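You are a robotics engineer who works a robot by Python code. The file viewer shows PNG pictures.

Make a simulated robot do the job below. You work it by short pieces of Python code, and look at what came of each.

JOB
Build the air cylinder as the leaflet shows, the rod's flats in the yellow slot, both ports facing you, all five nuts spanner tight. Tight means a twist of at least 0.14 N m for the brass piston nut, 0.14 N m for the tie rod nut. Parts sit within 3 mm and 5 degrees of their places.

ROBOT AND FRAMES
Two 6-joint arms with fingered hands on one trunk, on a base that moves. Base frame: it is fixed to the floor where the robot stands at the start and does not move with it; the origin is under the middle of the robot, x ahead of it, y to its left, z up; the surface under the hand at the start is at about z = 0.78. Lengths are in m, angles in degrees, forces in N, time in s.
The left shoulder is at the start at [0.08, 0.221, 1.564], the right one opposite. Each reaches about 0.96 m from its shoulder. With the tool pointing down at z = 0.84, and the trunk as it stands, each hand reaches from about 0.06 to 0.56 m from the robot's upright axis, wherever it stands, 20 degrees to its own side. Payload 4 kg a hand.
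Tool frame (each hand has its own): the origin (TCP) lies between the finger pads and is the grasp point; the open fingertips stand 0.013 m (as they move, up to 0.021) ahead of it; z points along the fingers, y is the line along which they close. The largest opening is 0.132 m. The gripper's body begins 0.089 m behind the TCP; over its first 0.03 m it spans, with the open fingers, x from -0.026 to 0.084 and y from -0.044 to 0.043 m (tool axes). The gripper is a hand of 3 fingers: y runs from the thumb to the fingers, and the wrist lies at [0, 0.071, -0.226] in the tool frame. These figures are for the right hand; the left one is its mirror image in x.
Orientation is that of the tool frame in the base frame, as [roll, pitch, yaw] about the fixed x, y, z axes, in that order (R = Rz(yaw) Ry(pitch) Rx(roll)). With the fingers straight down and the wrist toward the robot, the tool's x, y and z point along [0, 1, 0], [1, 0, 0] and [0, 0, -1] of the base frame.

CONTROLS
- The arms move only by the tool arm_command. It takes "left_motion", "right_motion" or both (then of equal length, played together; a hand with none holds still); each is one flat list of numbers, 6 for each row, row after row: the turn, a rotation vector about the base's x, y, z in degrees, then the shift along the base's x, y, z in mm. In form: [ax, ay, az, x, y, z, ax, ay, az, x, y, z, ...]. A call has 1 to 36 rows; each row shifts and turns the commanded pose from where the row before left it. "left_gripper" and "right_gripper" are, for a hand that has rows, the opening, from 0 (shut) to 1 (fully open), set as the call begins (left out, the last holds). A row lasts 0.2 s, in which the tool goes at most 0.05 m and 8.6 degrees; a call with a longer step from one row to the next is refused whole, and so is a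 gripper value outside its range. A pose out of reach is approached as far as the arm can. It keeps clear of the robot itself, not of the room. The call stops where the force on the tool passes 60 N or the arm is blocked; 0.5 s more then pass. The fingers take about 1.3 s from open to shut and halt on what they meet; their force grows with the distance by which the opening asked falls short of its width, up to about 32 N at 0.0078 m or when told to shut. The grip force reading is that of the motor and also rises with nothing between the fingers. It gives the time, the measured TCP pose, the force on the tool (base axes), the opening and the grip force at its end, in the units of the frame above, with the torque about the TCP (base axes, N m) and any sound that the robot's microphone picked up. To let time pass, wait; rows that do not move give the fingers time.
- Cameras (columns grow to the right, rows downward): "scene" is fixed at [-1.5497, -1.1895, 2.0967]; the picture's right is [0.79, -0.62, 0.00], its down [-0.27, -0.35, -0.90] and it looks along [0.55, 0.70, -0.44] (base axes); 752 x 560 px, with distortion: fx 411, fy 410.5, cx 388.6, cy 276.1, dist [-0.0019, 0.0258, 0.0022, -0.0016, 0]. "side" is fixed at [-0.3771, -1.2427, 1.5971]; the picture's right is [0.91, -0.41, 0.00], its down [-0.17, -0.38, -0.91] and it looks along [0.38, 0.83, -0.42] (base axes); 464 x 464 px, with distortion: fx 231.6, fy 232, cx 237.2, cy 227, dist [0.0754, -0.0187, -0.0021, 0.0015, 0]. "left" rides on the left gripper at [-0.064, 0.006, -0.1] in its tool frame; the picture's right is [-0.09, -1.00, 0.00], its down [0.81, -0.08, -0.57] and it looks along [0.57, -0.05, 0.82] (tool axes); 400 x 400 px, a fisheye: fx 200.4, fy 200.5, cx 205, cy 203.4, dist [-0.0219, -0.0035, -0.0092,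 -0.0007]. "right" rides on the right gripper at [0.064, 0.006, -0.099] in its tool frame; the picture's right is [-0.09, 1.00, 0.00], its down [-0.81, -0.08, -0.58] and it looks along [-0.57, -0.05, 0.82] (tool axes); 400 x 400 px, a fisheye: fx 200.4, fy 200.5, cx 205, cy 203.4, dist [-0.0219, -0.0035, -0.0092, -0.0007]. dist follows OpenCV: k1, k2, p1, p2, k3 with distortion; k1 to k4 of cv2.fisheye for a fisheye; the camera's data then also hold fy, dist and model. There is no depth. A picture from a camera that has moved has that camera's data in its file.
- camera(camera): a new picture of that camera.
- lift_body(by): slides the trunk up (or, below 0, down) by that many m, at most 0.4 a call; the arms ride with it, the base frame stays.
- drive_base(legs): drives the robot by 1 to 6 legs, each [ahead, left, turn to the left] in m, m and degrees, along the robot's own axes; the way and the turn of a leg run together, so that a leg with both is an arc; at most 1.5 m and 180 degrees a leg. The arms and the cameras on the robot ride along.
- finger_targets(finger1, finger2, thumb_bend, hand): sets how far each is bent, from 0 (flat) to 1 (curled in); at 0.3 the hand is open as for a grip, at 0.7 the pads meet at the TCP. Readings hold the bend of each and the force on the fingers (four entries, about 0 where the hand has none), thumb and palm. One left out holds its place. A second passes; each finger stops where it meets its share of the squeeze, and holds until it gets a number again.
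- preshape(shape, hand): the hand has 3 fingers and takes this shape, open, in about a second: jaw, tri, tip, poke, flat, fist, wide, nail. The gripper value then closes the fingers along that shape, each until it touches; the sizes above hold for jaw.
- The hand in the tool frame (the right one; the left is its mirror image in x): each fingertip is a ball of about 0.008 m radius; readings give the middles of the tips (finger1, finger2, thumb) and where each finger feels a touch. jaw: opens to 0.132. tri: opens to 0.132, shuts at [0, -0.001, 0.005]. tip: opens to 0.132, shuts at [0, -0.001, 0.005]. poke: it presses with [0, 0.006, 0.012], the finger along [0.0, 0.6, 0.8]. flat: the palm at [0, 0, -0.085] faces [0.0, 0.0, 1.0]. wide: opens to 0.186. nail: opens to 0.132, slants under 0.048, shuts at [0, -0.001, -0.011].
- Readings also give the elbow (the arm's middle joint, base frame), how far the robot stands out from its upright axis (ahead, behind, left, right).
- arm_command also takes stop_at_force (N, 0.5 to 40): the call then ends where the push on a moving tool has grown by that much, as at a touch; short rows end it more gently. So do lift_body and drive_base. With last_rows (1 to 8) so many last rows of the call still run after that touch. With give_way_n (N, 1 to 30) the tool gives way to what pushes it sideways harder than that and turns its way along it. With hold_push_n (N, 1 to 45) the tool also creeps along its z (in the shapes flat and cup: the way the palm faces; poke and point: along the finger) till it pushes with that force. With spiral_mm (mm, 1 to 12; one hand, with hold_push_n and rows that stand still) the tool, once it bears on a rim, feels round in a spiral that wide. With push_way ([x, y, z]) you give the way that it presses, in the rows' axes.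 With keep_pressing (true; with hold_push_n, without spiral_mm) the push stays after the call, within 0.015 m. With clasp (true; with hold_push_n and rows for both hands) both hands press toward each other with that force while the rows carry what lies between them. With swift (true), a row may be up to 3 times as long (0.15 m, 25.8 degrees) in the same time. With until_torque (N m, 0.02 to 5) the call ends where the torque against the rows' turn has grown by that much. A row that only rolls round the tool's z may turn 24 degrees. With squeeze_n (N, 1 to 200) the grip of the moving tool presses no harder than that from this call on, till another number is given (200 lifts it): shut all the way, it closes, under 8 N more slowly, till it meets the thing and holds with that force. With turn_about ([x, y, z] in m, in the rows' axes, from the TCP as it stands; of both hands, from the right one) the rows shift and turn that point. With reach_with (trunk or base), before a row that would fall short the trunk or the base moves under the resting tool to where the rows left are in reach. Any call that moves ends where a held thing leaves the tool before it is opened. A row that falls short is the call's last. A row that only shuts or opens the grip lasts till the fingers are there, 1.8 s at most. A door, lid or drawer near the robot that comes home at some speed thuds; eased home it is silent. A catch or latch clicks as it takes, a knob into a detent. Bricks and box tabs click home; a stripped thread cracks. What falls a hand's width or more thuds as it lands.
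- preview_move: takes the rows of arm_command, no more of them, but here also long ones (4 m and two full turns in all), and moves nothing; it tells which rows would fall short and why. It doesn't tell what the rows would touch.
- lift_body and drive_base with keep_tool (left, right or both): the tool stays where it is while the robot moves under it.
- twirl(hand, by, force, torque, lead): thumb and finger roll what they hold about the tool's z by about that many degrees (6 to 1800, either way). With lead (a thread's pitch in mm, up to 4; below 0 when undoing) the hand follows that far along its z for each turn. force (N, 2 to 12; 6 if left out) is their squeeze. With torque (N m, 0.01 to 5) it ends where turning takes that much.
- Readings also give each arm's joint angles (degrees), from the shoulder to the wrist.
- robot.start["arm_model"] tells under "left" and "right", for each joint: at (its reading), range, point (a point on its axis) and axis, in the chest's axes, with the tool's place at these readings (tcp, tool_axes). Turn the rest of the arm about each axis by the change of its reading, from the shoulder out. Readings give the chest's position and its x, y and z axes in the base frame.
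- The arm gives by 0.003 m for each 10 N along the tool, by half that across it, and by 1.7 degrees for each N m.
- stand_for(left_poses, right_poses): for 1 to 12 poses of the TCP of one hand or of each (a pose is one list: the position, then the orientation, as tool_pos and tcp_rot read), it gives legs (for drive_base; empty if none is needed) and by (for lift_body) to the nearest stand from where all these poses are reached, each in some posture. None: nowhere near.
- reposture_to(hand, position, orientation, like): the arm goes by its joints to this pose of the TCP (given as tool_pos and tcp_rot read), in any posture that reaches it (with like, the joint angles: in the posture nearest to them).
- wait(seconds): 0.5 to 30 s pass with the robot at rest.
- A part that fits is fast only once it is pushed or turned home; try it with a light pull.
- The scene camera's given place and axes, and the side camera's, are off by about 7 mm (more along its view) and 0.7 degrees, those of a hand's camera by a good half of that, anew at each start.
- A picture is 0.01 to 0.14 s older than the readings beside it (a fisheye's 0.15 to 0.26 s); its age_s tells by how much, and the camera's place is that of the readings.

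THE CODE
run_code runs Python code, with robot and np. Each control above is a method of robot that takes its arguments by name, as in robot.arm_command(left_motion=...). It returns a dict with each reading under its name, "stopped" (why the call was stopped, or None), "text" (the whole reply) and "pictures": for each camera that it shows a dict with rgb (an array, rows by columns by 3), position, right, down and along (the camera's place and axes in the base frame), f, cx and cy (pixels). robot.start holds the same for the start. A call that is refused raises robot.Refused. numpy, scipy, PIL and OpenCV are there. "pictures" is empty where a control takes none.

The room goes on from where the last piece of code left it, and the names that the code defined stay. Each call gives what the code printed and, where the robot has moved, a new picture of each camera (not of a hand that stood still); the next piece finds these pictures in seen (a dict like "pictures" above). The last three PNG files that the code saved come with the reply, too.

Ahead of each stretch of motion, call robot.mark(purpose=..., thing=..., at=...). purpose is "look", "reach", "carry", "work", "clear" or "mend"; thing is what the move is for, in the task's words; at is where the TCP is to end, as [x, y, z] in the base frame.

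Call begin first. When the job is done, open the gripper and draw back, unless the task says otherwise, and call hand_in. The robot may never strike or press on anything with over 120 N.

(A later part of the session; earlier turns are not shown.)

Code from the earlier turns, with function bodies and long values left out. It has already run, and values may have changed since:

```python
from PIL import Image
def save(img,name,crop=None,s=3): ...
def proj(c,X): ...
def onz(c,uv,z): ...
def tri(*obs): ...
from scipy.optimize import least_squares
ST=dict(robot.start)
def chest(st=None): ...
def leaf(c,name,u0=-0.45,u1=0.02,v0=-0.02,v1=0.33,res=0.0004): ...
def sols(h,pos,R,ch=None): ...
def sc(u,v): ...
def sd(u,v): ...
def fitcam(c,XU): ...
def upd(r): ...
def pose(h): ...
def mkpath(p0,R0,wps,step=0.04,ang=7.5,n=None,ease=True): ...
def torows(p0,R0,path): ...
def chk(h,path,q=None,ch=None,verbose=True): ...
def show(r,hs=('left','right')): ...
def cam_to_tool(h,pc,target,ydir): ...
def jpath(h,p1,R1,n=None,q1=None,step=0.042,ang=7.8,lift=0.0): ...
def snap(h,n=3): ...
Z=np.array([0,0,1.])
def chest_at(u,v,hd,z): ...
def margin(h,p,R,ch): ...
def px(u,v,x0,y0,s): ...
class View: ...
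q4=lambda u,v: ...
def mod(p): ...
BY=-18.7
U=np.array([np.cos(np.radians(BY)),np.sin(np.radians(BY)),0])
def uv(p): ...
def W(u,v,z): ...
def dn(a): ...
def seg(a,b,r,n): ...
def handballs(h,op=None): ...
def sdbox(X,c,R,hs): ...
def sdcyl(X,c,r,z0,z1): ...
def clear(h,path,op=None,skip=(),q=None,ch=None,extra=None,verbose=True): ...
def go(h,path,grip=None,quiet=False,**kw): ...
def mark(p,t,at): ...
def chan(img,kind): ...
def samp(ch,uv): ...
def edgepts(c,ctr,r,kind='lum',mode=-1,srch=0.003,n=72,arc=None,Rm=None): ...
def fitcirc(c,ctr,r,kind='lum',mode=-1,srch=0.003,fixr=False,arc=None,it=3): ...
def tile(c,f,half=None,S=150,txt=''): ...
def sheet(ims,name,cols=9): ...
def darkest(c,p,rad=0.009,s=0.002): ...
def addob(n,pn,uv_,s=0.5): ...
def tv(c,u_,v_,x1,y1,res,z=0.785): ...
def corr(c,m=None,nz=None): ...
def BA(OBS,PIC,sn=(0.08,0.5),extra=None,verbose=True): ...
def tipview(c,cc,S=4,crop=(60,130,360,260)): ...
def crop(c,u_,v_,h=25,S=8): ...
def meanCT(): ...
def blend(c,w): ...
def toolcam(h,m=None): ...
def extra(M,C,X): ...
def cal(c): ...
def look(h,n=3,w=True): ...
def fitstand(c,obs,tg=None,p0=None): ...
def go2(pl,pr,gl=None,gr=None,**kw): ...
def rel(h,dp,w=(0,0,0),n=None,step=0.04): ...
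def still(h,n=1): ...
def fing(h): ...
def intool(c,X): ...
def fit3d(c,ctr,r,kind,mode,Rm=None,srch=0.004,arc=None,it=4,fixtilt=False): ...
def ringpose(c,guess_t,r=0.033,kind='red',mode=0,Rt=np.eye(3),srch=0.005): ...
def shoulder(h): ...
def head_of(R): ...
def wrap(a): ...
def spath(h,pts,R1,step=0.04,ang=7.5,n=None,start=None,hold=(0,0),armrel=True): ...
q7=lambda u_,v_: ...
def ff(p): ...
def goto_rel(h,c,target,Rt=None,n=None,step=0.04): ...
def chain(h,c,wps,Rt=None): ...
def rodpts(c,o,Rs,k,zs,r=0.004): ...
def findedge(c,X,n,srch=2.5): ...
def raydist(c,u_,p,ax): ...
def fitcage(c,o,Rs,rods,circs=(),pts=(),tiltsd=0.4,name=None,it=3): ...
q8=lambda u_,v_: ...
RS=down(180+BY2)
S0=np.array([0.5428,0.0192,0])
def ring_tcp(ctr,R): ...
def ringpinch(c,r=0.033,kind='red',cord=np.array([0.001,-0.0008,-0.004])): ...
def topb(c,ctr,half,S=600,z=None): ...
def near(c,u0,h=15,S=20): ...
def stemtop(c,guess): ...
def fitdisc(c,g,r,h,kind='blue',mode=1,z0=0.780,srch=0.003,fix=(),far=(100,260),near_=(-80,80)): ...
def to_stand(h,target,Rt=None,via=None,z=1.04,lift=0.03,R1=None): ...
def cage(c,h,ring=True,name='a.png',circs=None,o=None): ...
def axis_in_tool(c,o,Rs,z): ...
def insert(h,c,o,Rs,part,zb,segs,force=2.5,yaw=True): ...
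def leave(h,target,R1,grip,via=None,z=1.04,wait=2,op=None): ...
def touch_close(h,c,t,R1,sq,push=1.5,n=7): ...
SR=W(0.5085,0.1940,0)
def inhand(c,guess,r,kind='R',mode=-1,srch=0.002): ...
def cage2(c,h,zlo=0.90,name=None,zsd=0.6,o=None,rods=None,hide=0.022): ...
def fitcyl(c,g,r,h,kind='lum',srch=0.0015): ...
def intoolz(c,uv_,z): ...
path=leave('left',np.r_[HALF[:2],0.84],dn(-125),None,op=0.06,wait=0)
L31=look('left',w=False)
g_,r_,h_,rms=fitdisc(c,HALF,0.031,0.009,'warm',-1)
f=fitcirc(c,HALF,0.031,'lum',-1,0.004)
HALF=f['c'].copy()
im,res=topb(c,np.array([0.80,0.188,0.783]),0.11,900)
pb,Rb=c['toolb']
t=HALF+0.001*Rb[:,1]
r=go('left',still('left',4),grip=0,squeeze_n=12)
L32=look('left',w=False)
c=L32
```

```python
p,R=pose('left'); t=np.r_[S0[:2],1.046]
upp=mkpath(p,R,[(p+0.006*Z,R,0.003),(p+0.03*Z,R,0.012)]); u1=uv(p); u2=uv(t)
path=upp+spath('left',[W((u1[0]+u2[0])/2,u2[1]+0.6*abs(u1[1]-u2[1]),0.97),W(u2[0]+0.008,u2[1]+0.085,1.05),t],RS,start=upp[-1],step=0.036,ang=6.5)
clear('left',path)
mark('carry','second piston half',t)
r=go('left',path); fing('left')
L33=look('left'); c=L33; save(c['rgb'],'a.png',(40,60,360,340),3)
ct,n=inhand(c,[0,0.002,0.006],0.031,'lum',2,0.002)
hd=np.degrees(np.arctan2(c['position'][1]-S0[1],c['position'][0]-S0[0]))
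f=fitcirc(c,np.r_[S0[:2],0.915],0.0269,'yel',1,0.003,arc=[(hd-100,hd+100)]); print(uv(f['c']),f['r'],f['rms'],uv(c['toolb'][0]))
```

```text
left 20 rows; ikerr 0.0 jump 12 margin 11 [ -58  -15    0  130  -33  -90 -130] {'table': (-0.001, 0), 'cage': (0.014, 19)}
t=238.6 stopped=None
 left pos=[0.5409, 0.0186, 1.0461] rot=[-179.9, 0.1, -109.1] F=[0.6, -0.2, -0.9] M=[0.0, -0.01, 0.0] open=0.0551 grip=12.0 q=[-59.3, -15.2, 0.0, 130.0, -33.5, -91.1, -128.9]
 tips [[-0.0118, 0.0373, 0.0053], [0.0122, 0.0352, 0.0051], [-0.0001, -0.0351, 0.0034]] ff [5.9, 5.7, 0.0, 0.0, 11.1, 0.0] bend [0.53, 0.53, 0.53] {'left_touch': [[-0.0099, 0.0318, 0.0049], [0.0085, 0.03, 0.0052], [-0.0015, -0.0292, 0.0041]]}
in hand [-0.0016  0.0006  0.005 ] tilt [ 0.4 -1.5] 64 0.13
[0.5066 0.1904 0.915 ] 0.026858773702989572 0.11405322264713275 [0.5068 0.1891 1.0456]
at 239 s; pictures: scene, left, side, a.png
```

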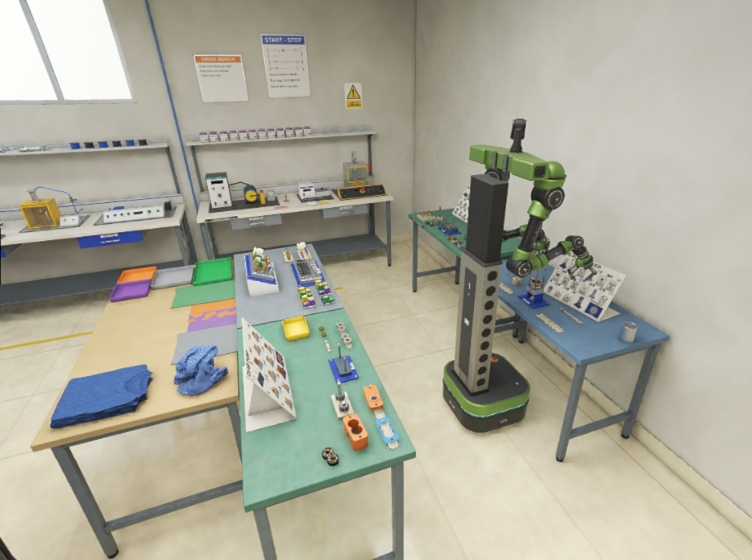

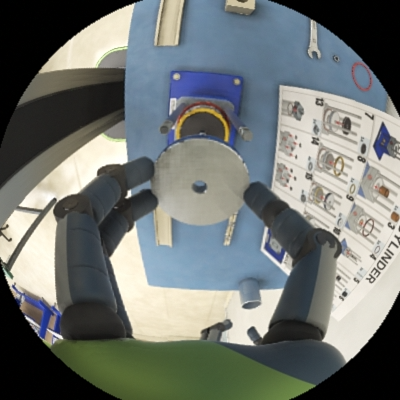

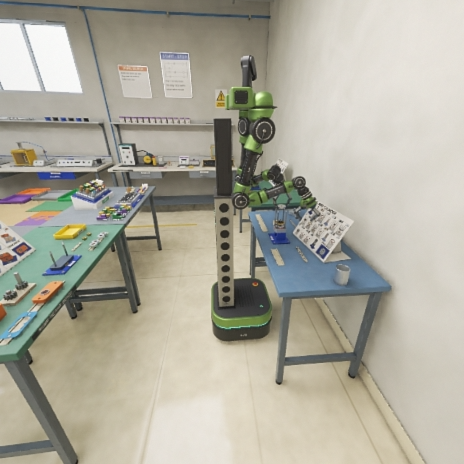

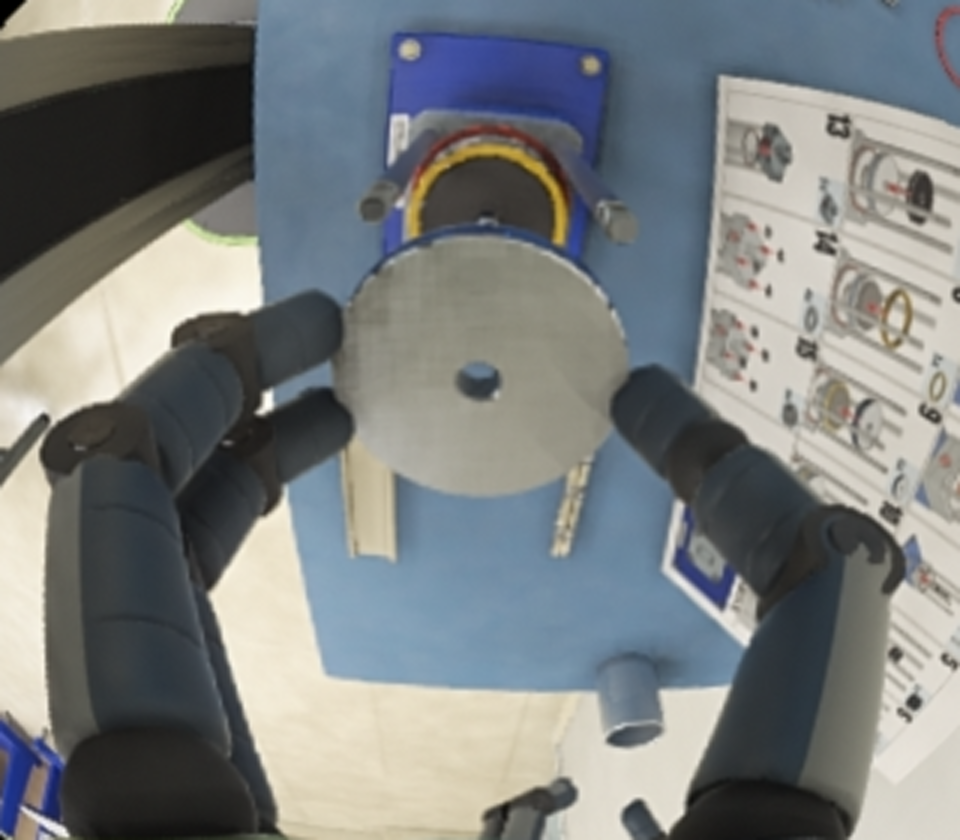

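```python
p,R=pose('left'); d=W(0.0008,0.0008,0)
t=np.r_[(p+d)[:2],0.960]
mark('carry','second piston half',np.r_[t[:2],0.93])
r=go('left',mkpath(p,R,[(p+d-0.012*Z,R,0.012),(t,R,0.018)]))
L34=look('left'); c=L34
o,Rs=cage2(c,'left',name='a.png',zlo=0.925,rods={'NL':(0.925,0.997),'FL':(0.925,0.997),'NR':(0.975,0.997),'FR':(0.97,0.997)})
ct,n=inhand(c,ct,0.031,'lum',2,0.002)
print(axis_in_tool(c,o,Rs,0.02))
save(c['rgb'],'b.png',(140,120,270,240),7)
```

```text
t=241.0 stopped=None
 left pos=[0.5427, 0.0178, 0.9605] rot=[-179.9, 0.0, -109.1] F=[1.1, -0.1, -0.2] M=[0.02, -0.02, -0.01] open=0.055 grip=12.0 q=[-59.0, -17.9, 0.0, 117.5, -34.2, -78.2, -120.5]
cage uv [0.5079 0.1912 0.886 ] tilt [0.35 0.05] yaw -19.32 n {'NL': 68, 'FL': 63, 'NR': 24, 'FR': 28} med 0.23
in hand [-0.0015  0.0007  0.0054] tilt [ 0.7 -0.8] 70 0.12
[-0.0003 -0.0007  0.02  ]
at 241 s; pictures: scene, left, side, a.png, b.png
```

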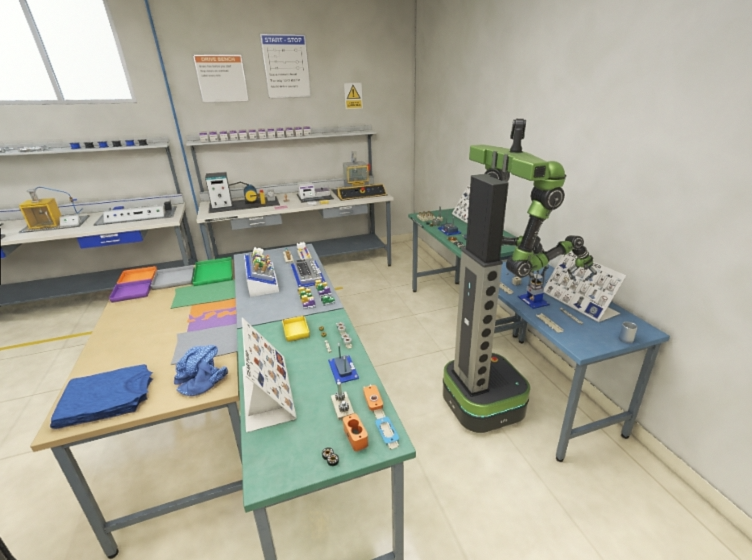

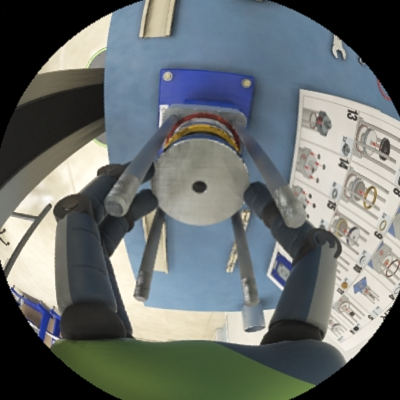

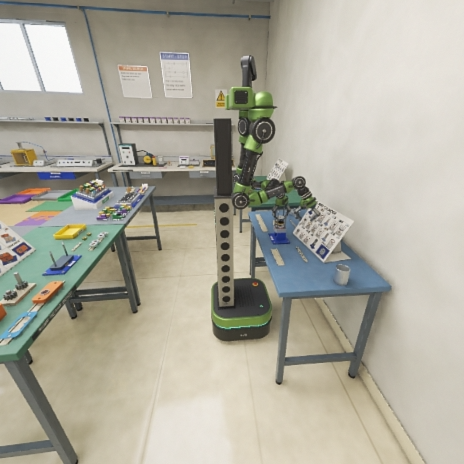

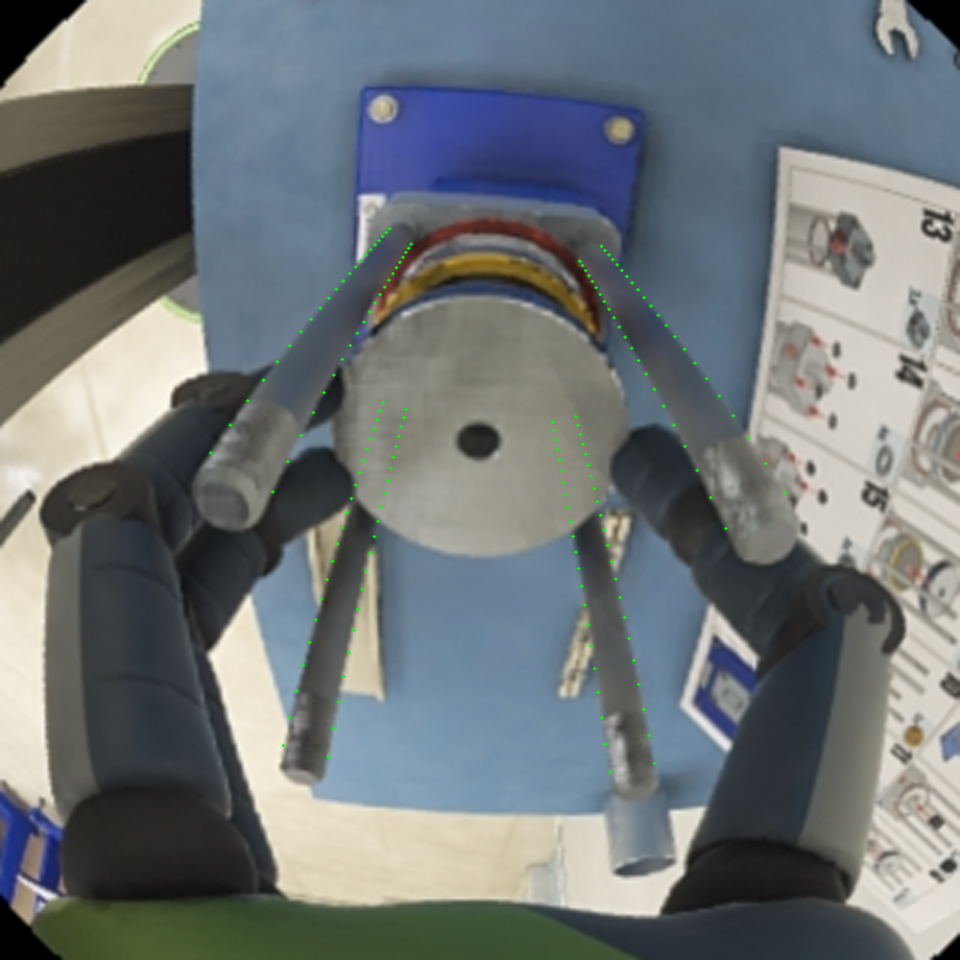

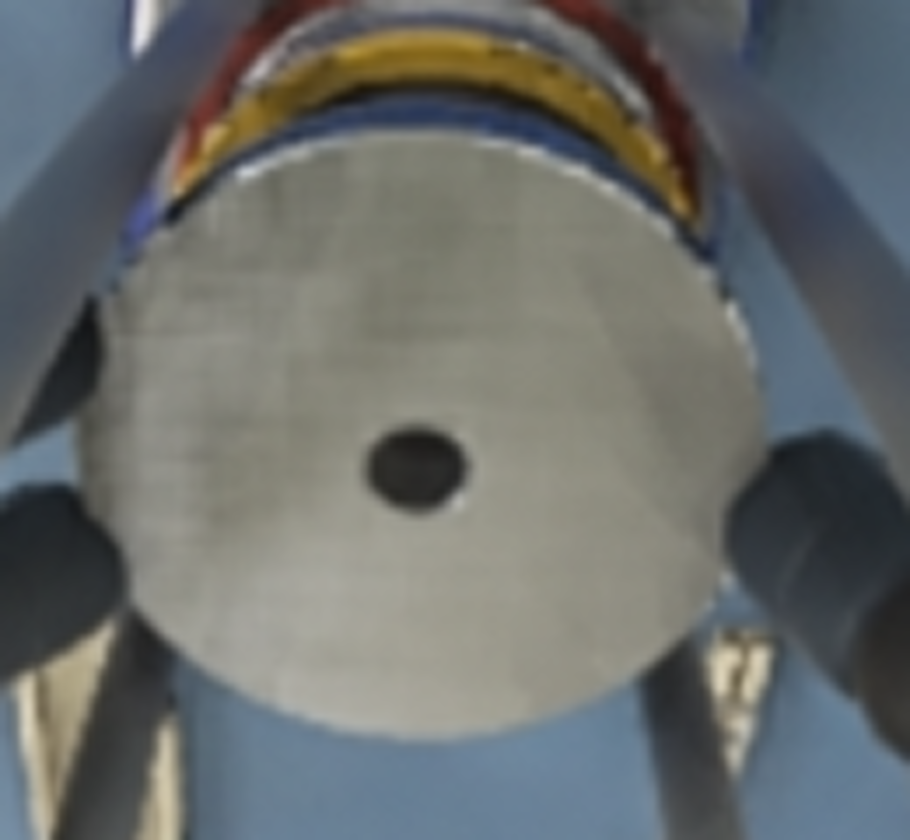

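```python
r=insert('left',L34,o,Rs,[-0.0014,0.0006],0.02,[(0.003,0.003),(0.012,0.003),(0.033,0.005)],force=3,yaw=False); fing('left')
L35=look('left'); save(L35['rgb'],'b.png',(120,100,290,260),6)
ct,n=inhand(L35,ct,0.031,'lum',2,0.002); print(L35['toolb'][0])
```

```text
shift [ 0.0013 -0.0011  0.    ] yaw 0
t=244.2 stopped=stopped in row 10 (left hand): the force on the tool changed by as much as was asked; the commanded pose now lies on the row's line, as far along as the tool got
 left pos=[0.5431, 0.0177, 0.9324] rot=[-179.9, 0.0, -109.1] F=[-0.4, 0.1, -0.6] M=[-0.02, 0.0, 0.01] open=0.054 grip=12.1 q=[-58.9, -17.7, 0.0, 112.8, -34.8, -74.5, -118.0]
['clock: 244.2', "left joints allow a turn about the tool's z of: [40.0, -60.0]", "stopped in row 10 (left hand): the force on the tool changed by as much as was asked; the commanded pose now lies on the row's line, as far along as the tool got"]
 tips [[-0.0117, 0.0363, 0.0051], [0.0122, 0.0352, 0.0051], [0.0005, -0.0355, 0.0046]] ff [6.4, 5.8, 0.0, 0.0, 11.4, 0.1] bend [0.53, 0.54, 0.54] {'left_touch': [[-0.0096, 0.031, 0.005], [0.0091, 0.0294, 0.0044], [-0.0006, -0.0296, 0.0046]]}
in hand [-0.0018 -0.      0.0052] tilt [0.2 0.4] 75 0.13
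[0.5428 0.0167 0.9322]
at 245 s; pictures: scene, left, side, b.png
```

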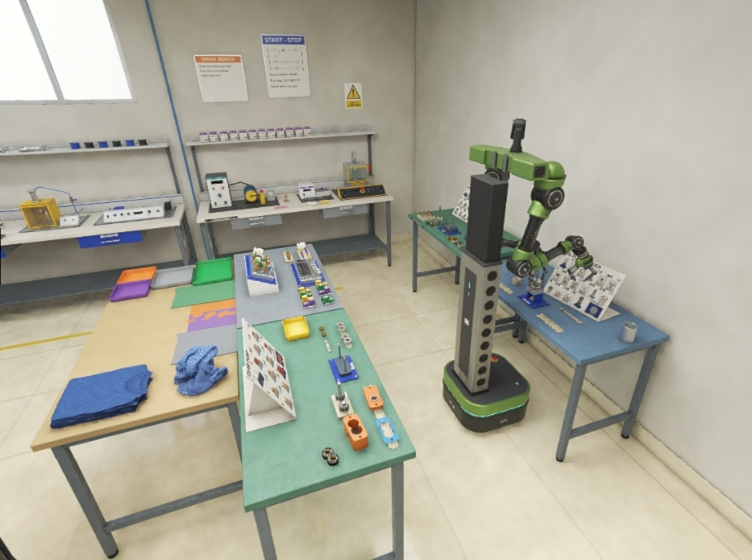

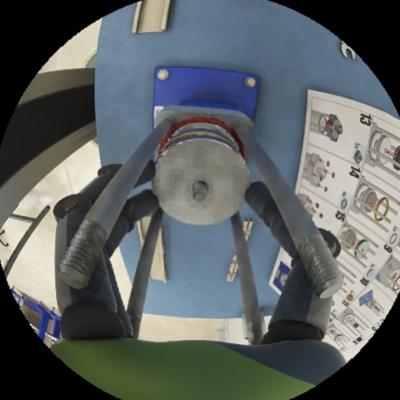

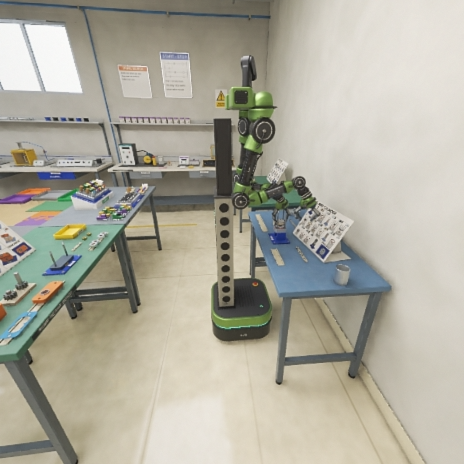

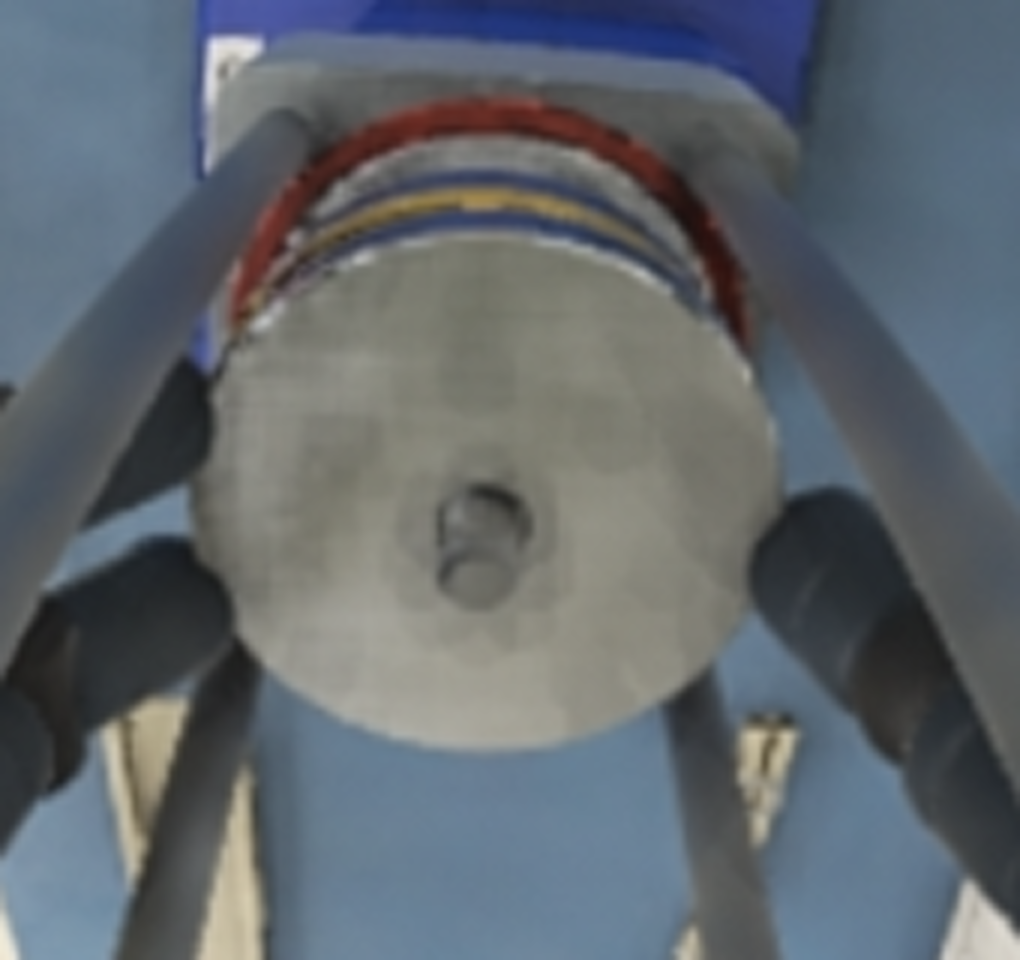

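```python
p,R=pose('left')
r=go('left',mkpath(p,R,[(p-0.005*Z,R,0.001)]),stop_at_force=5); fing('left')
L36=look('left'); save(L36['rgb'],'b.png',(120,100,290,260),6)
ct,n=inhand(L36,ct,0.031,'lum',2,0.002); print(L36['toolb'][0], ST['left_force'])
```

```text
t=245.9 stopped=stopped in row 4 (left hand): the force on the tool changed by as much as was asked; the commanded pose now lies on the row's line, as far along as the tool got
 left pos=[0.543, 0.0176, 0.9322] rot=[-179.9, 0.0, -109.0] F=[0.1, 0.3, 0.8] M=[0.02, 0.02, -0.03] open=0.054 grip=12.2 q=[-58.9, -17.7, 0.0, 112.7, -34.8, -74.5, -117.9]
['clock: 245.9', "left joints allow a turn about the tool's z of: [40.0, -60.0]", "stopped in row 4 (left hand): the force on the tool changed by as much as was asked; the commanded pose now lies on the row's line, as far along as the tool got"]
 tips [[-0.0117, 0.0363, 0.0051], [0.0122, 0.0352, 0.0051], [0.0005, -0.0355, 0.0046]] ff [6.4, 5.9, 0.0, 0.1, 11.4, 0.1] bend [0.53, 0.54, 0.54] {'left_touch': [[-0.0097, 0.0308, 0.0046], [0.0087, 0.0285, 0.0048], [-0.0009, -0.0305, 0.0043]]}
in hand [-0.0018 -0.0001  0.0051] tilt [0.3 0.5] 73 0.11
[0.5425 0.0168 0.932 ] [-0.1, 0.2, 1.4]
at 246 s; pictures: scene, side, b.png
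```

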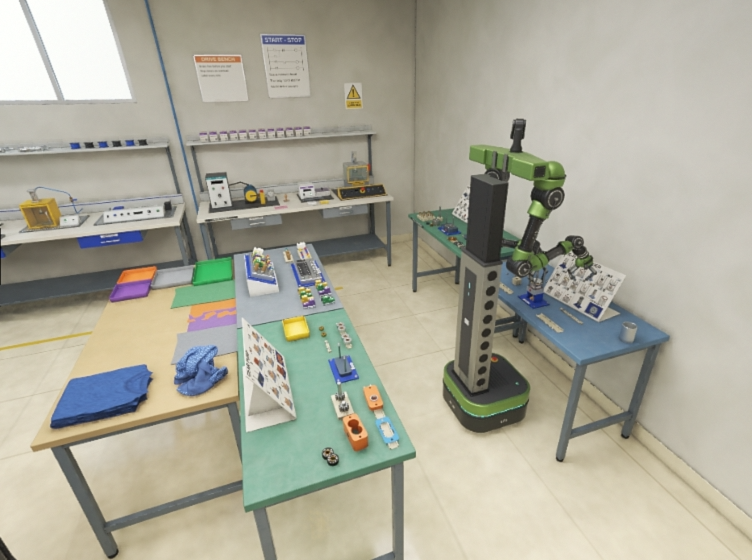

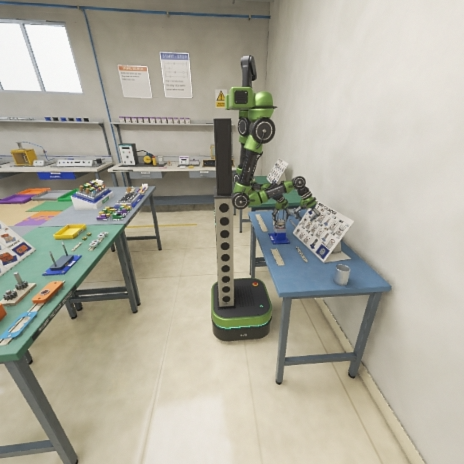

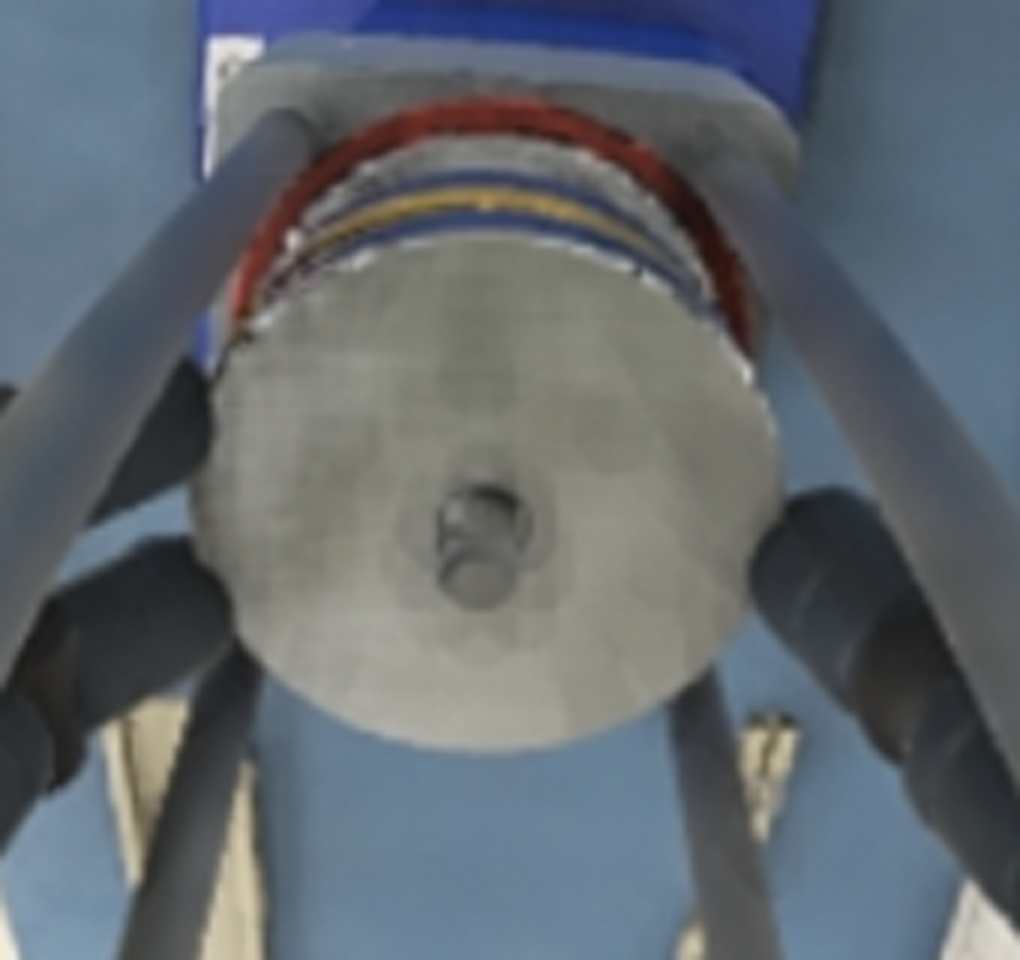

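```python
p,R=pose('left')
mark('clear','second piston half',np.r_[p[:2],1.04])
pc=p+W(0,0.0012,0)
path=still('left',1)+mkpath(p,R,[(p+0.012*Z,R,0.012),(np.r_[pc[:2],1.045],R,0.022)])
r=go('left',path,grip=0.066/0.132,squeeze_n=200)
upd(robot.preshape(shape='tip',hand='left'))
L37=look('left',w=False); c=L37; save(c['rgb'],'a.png',(140,70,270,200),7)
R41=look('right',w=False); v=View(R41,np.r_[SR[:2],0.915],0.00015,900,900); v.save('b.png')
BN=np.array([1.0742,0.3154,0.7865])
for a in (-100,-110,-120,-130):
    for dz in (0.10,0.12,0.14):
        s=sols('left',np.r_[BN[:2],0.794+dz],dn(a)); print(a,dz,[np.round(q).astype(int).tolist() for q in s[:1]])
```

```text
t=249.2 stopped=None
 left pos=[0.544, 0.0186, 1.0432] rot=[-179.9, 0.0, -109.0] F=[0.0, -0.1, 0.3] M=[0.02, 0.0, 0.0] open=0.0657 grip=0.0 q=[-58.6, -15.3, 0.0, 129.7, -33.3, -90.4, -129.0]
-100 0.1 []
-100 0.12 []
-100 0.14 []
-110 0.1 []
-110 0.12 []
-110 0.14 [[15, 53, 0, 12, -44, -49, -100]]
-120 0.1 []
-120 0.12 []
-120 0.14 [[16, 45, 0, 29, -37, -49, -117]]
-130 0.1 []
-130 0.12 [[17, 46, 0, 23, -34, -39, -125]]
-130 0.14 [[17, 41, 0, 35, -30, -45, -131]]
at 250 s; pictures: scene, left, side, a.png, b.png
```

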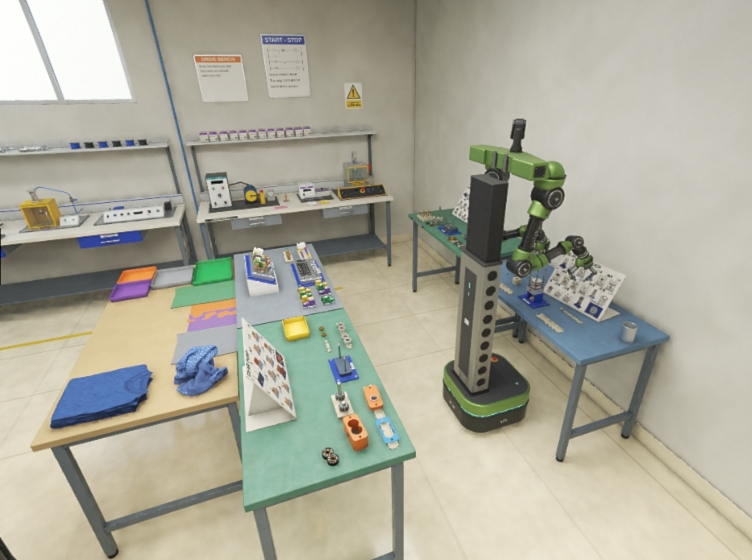

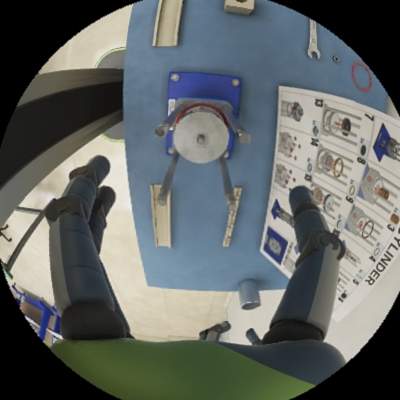

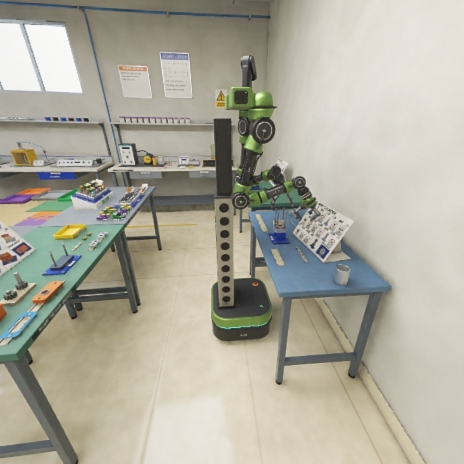

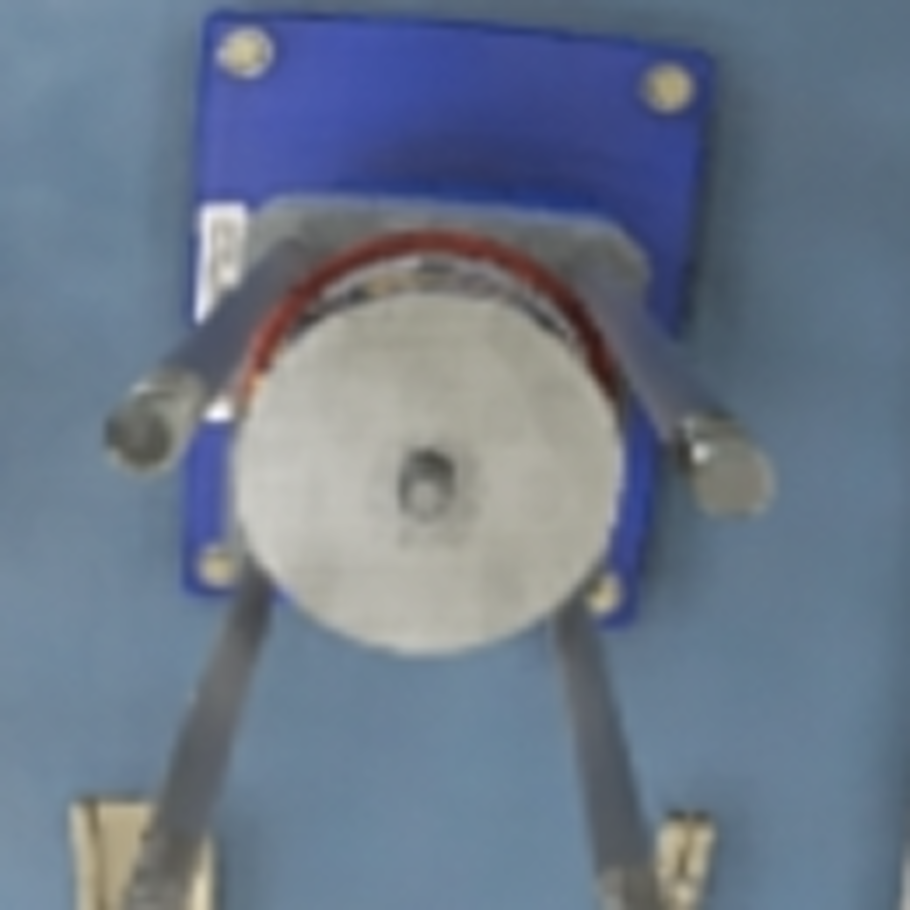

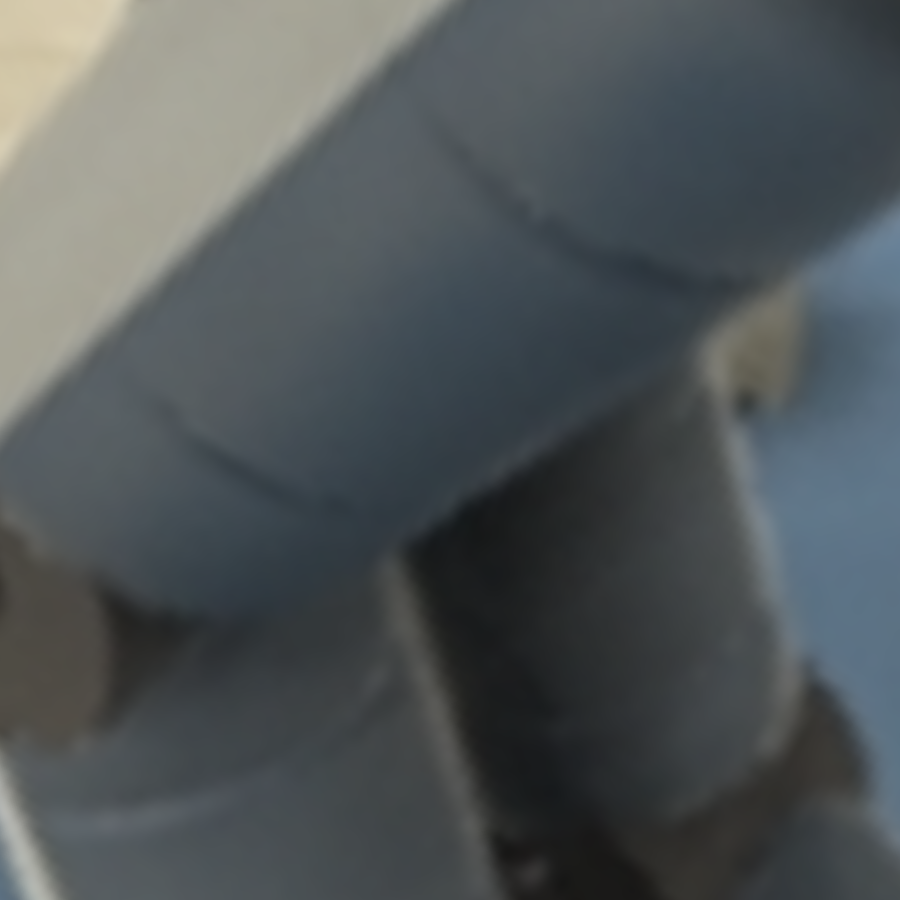

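```python
ch0=chest(); 
def chz(dz):
    ch=chest(); return (np.array(ch[0])+dz*Z,)+tuple(ch[1:])
DZ=0.17
for a in (-100,-110,-120,-130,-140):
    s=sols('left',np.r_[BN[:2],0.794],dn(a),chz(-DZ)); 
    if s: clear('left',[(np.r_[BN[:2],0.794],dn(a))],op=0.03,q=s[0],ch=chz(-DZ))
p,R=pose('right'); clear('right',[(p-DZ*Z,R)],ch=chz(-DZ)); print(ST['right_elbow'],uv(ST['right_elbow']))
t=np.r_[BN[:2],0.835+DZ]
p,R=pose('left'); u2=uv(t)
path=spath('left',[W(0.515,0.28,1.046),W(0.66,0.50,1.02),t],dn(-118),step=0.045,ang=8)
clear('left',path,op=0.1)
print(robot.preview_move(left_motion=torows(p,R,path))['text'][:200])
```

```text
left 1 rows; ikerr 0.0 jump 0 margin 24 [ 14  49   0  26 -41 -63 -99] {'table': (-0.004, 0), 'wall': (0.009, 0), 'cap': (0.05, 0)}
left 1 rows; ikerr 0.0 jump 0 margin 33 [  15   44    0   35  -38  -60 -111] {'table': (-0.004, 0), 'wall': (0.011, 0), 'cap': (0.051, 0)}
left 1 rows; ikerr 0.0 jump 0 margin 39 [  16   41    0   41  -33  -56 -123] {'table': (-0.004, 0), 'wall': (0.011, 0), 'cap': (0.054, 0)}
left 1 rows; ikerr 0.0 jump 0 margin 36 [  17   39    0   45  -27  -52 -136] {'table': (-0.004, 0), 'wall': (0.011, 0), 'cap': (0.055, 0)}
left 1 rows; ikerr 0.0 jump 0 margin 22 [  18   37    0   48  -19  -49 -150] {'table': (-0.004, 0), 'wall': (0.011, 0), 'cap': (0.052, 0)}
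right 1 rows; ikerr 0.0 jump 1 margin 14 [   1  -22    0  133  -19  -75 -152] {}
[0.1716, -0.0802, 1.1754] [ 0.1883 -0.0209  1.1754]
left 16 rows; ikerr 0.0 jump 15 margin 10 [  15   39    0   51  -31  -64 -126] {'wall': (0.011, 15), 'cage': (0.018, 0)}
every row is in reach
left fingertips at the last pose, as now bent (base frame): [[1.013, 0.274, 1.0], [1.03, 0.257, 1.0], [1.129, 0.367, 1.001]]
at 250 s; pictures: scene, side
```

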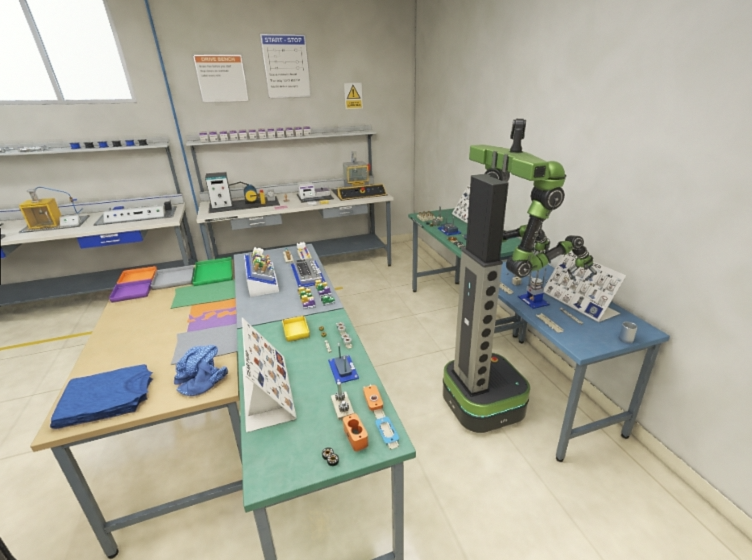

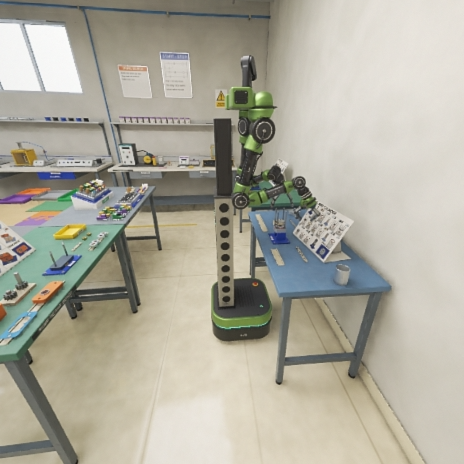

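```python
t=np.r_[BN[:2],0.83+DZ]-0.012*U
path=spath('left',[W(0.515,0.28,1.046),W(0.66,0.50,1.02),t],dn(-120),step=0.045,ang=8)
mark('reach','brass piston nut',np.r_[BN[:2],0.795])
r=go('left',path,grip=0.028/0.132)
r=upd(robot.lift_body(by=-DZ)); show(r)
L38=look('left'); c=L38; save(c['rgb'],'a.png',(40,40,360,340),3)
im,res=topb(c,BN,0.02,800); Image.fromarray(im).save('b.png')
```

```text
t=254.1 stopped=None
 left pos=[1.0635, 0.3202, 1.0019] rot=[179.9, 0.3, -48.5] F=[0.8, -0.2, -0.6] M=[-0.01, -0.04, 0.01] open=0.0268 grip=0.1 q=[16.1, 35.5, 0.0, 57.1, -29.8, -64.9, -129.8]
t=256.7 stopped=None
 left pos=[1.0653, 0.3194, 0.8307] rot=[-180.0, 0.3, -48.5] F=[0.0, 0.6, 0.0] M=[-0.01, 0.0, 0.0] open=0.0268 grip=0.0 q=[16.0, 35.5, 0.0, 57.0, -29.9, -64.8, -129.7]
 right pos=[0.5344, -0.2443, 0.8615] rot=[-179.9, -0.2, -138.5] F=[0.1, -0.7, 0.2] M=[0.01, 0.02, -0.02] open=0.0478 grip=0.0 q=[0.5, -23.1, 0.0, 133.3, -19.3, -74.8, -151.6]
at 257 s; pictures: scene, right, left, side, a.png, b.png
```

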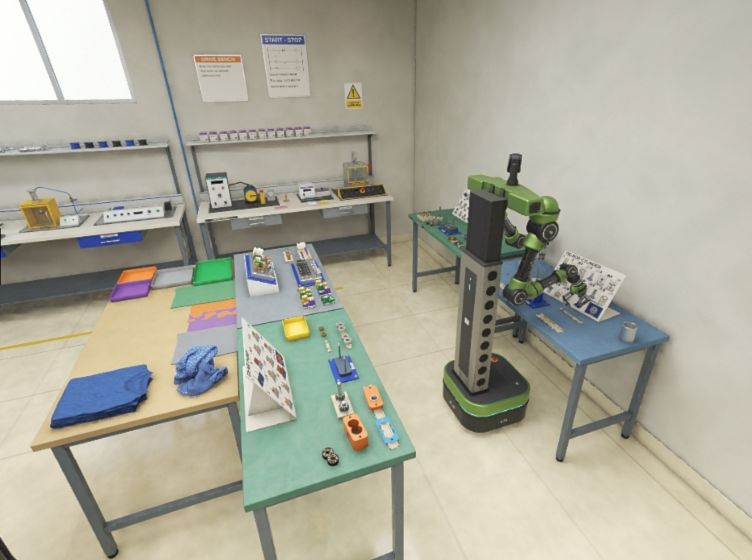

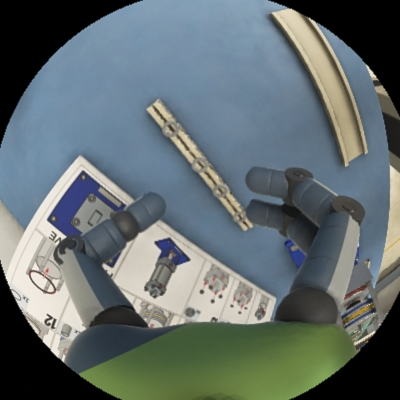

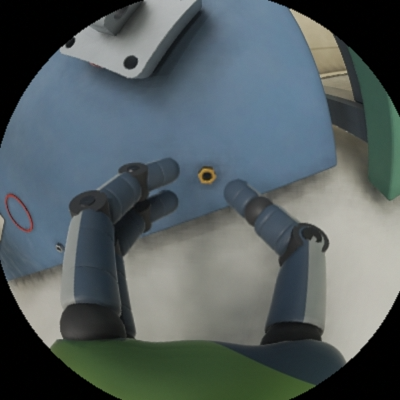

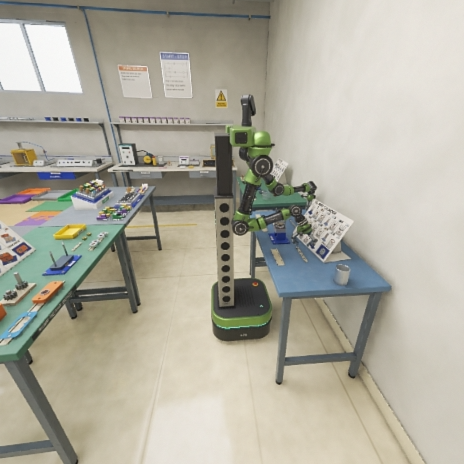

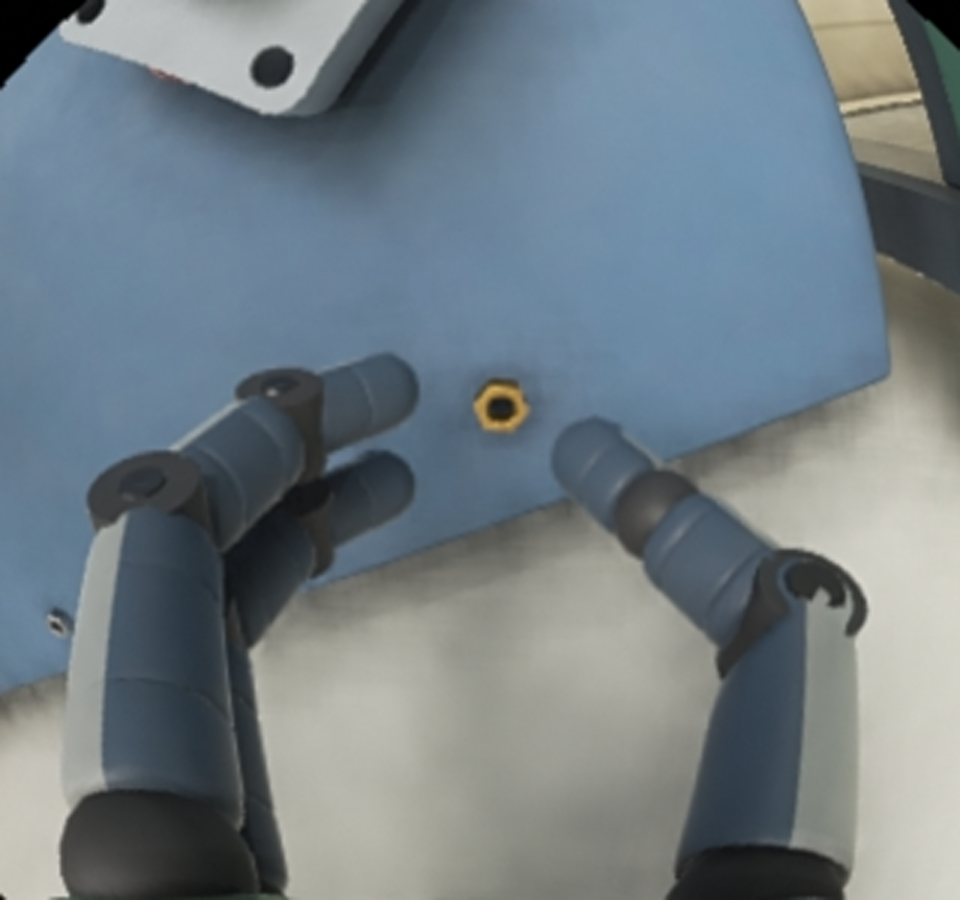

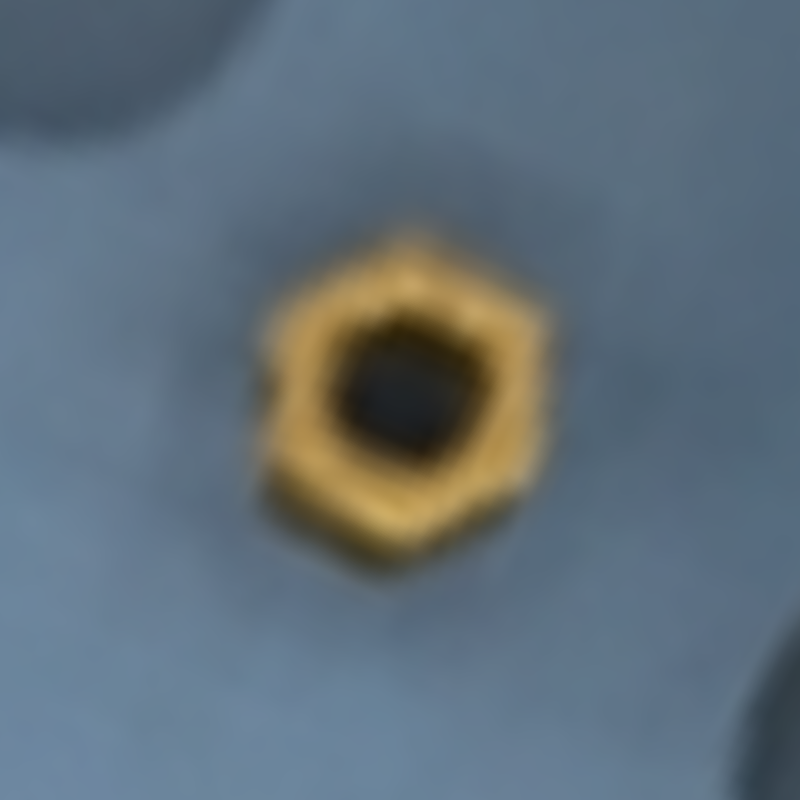

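```python
c=L38
print([np.round(uv(onz(c,px(a,b,40,40,3),0.78)),4) for a,b in ((560,500),(889,375),(330,583))])
def fithex(c,g,af=0.013,ang=None,kind='warm',mode=-1,srch=0.0025,arc=None):
    "hexagon at height g[2]; returns centre, across flats, base heading of a flat's normal"
    g=np.array(g,float)
    for k in range(3):
        X,w=edgepts(c,g,af*0.535,kind,mode,srch,n=72,arc=arc); X=X[w>0.3*np.percentile(w,70)]
        best=None
        for a0 in ((0,15,30,45) if ang is None else (ang,)):
            def f(p):
                d=X[:,:2]*1000-p[:2]; th=np.radians(p[3]+60*np.arange(6)); return (d@np.c_[np.cos(th),np.sin(th)].T).max(1)-p[2]/2
            s=least_squares(f,np.r_[g[:2]*1000,af*1000,a0],loss='cauchy',f_scale=0.3)
            if best is None or s.cost<best.cost: best=s
        g[:2]=best.x[:2]/1000
    return g,best.x[2]/1000,best.x[3]%60,float(np.median(np.abs(best.fun)))
g,af,an,rms=fithex(c,BN); print(g,af,an,(an-BY)%60,rms,uv(g),intool(c,g))
print(tri((L38,proj(L38,g)),(L31,(356.5,191.5))))
R42=look('right',w=False)
v=View(R42,W(0.594,-0.03,0.79),0.00018,1000,1000); v.save('a.png')
save(R42['rgb'],'b.png',(130,85,270,240),6)
```

```text
[array([0.9568, 0.6452, 0.78  ]), array([0.9569, 0.7629, 0.78  ]), array([0.9569, 0.5572, 0.78  ])]
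[1.0743 0.3151 0.7865] 0.013644871886850186 11.554404827420104 30.254404827420103 0.1414974660945565 [0.9165 0.6429 0.7865] [ 0.0107 -0.0053  0.045 ]
(array([1.0745, 0.315 , 0.7847]), [array([ 0.12, -0.73]), array([-0.06,  0.52])])
at 257 s; pictures: a.png, b.png
```

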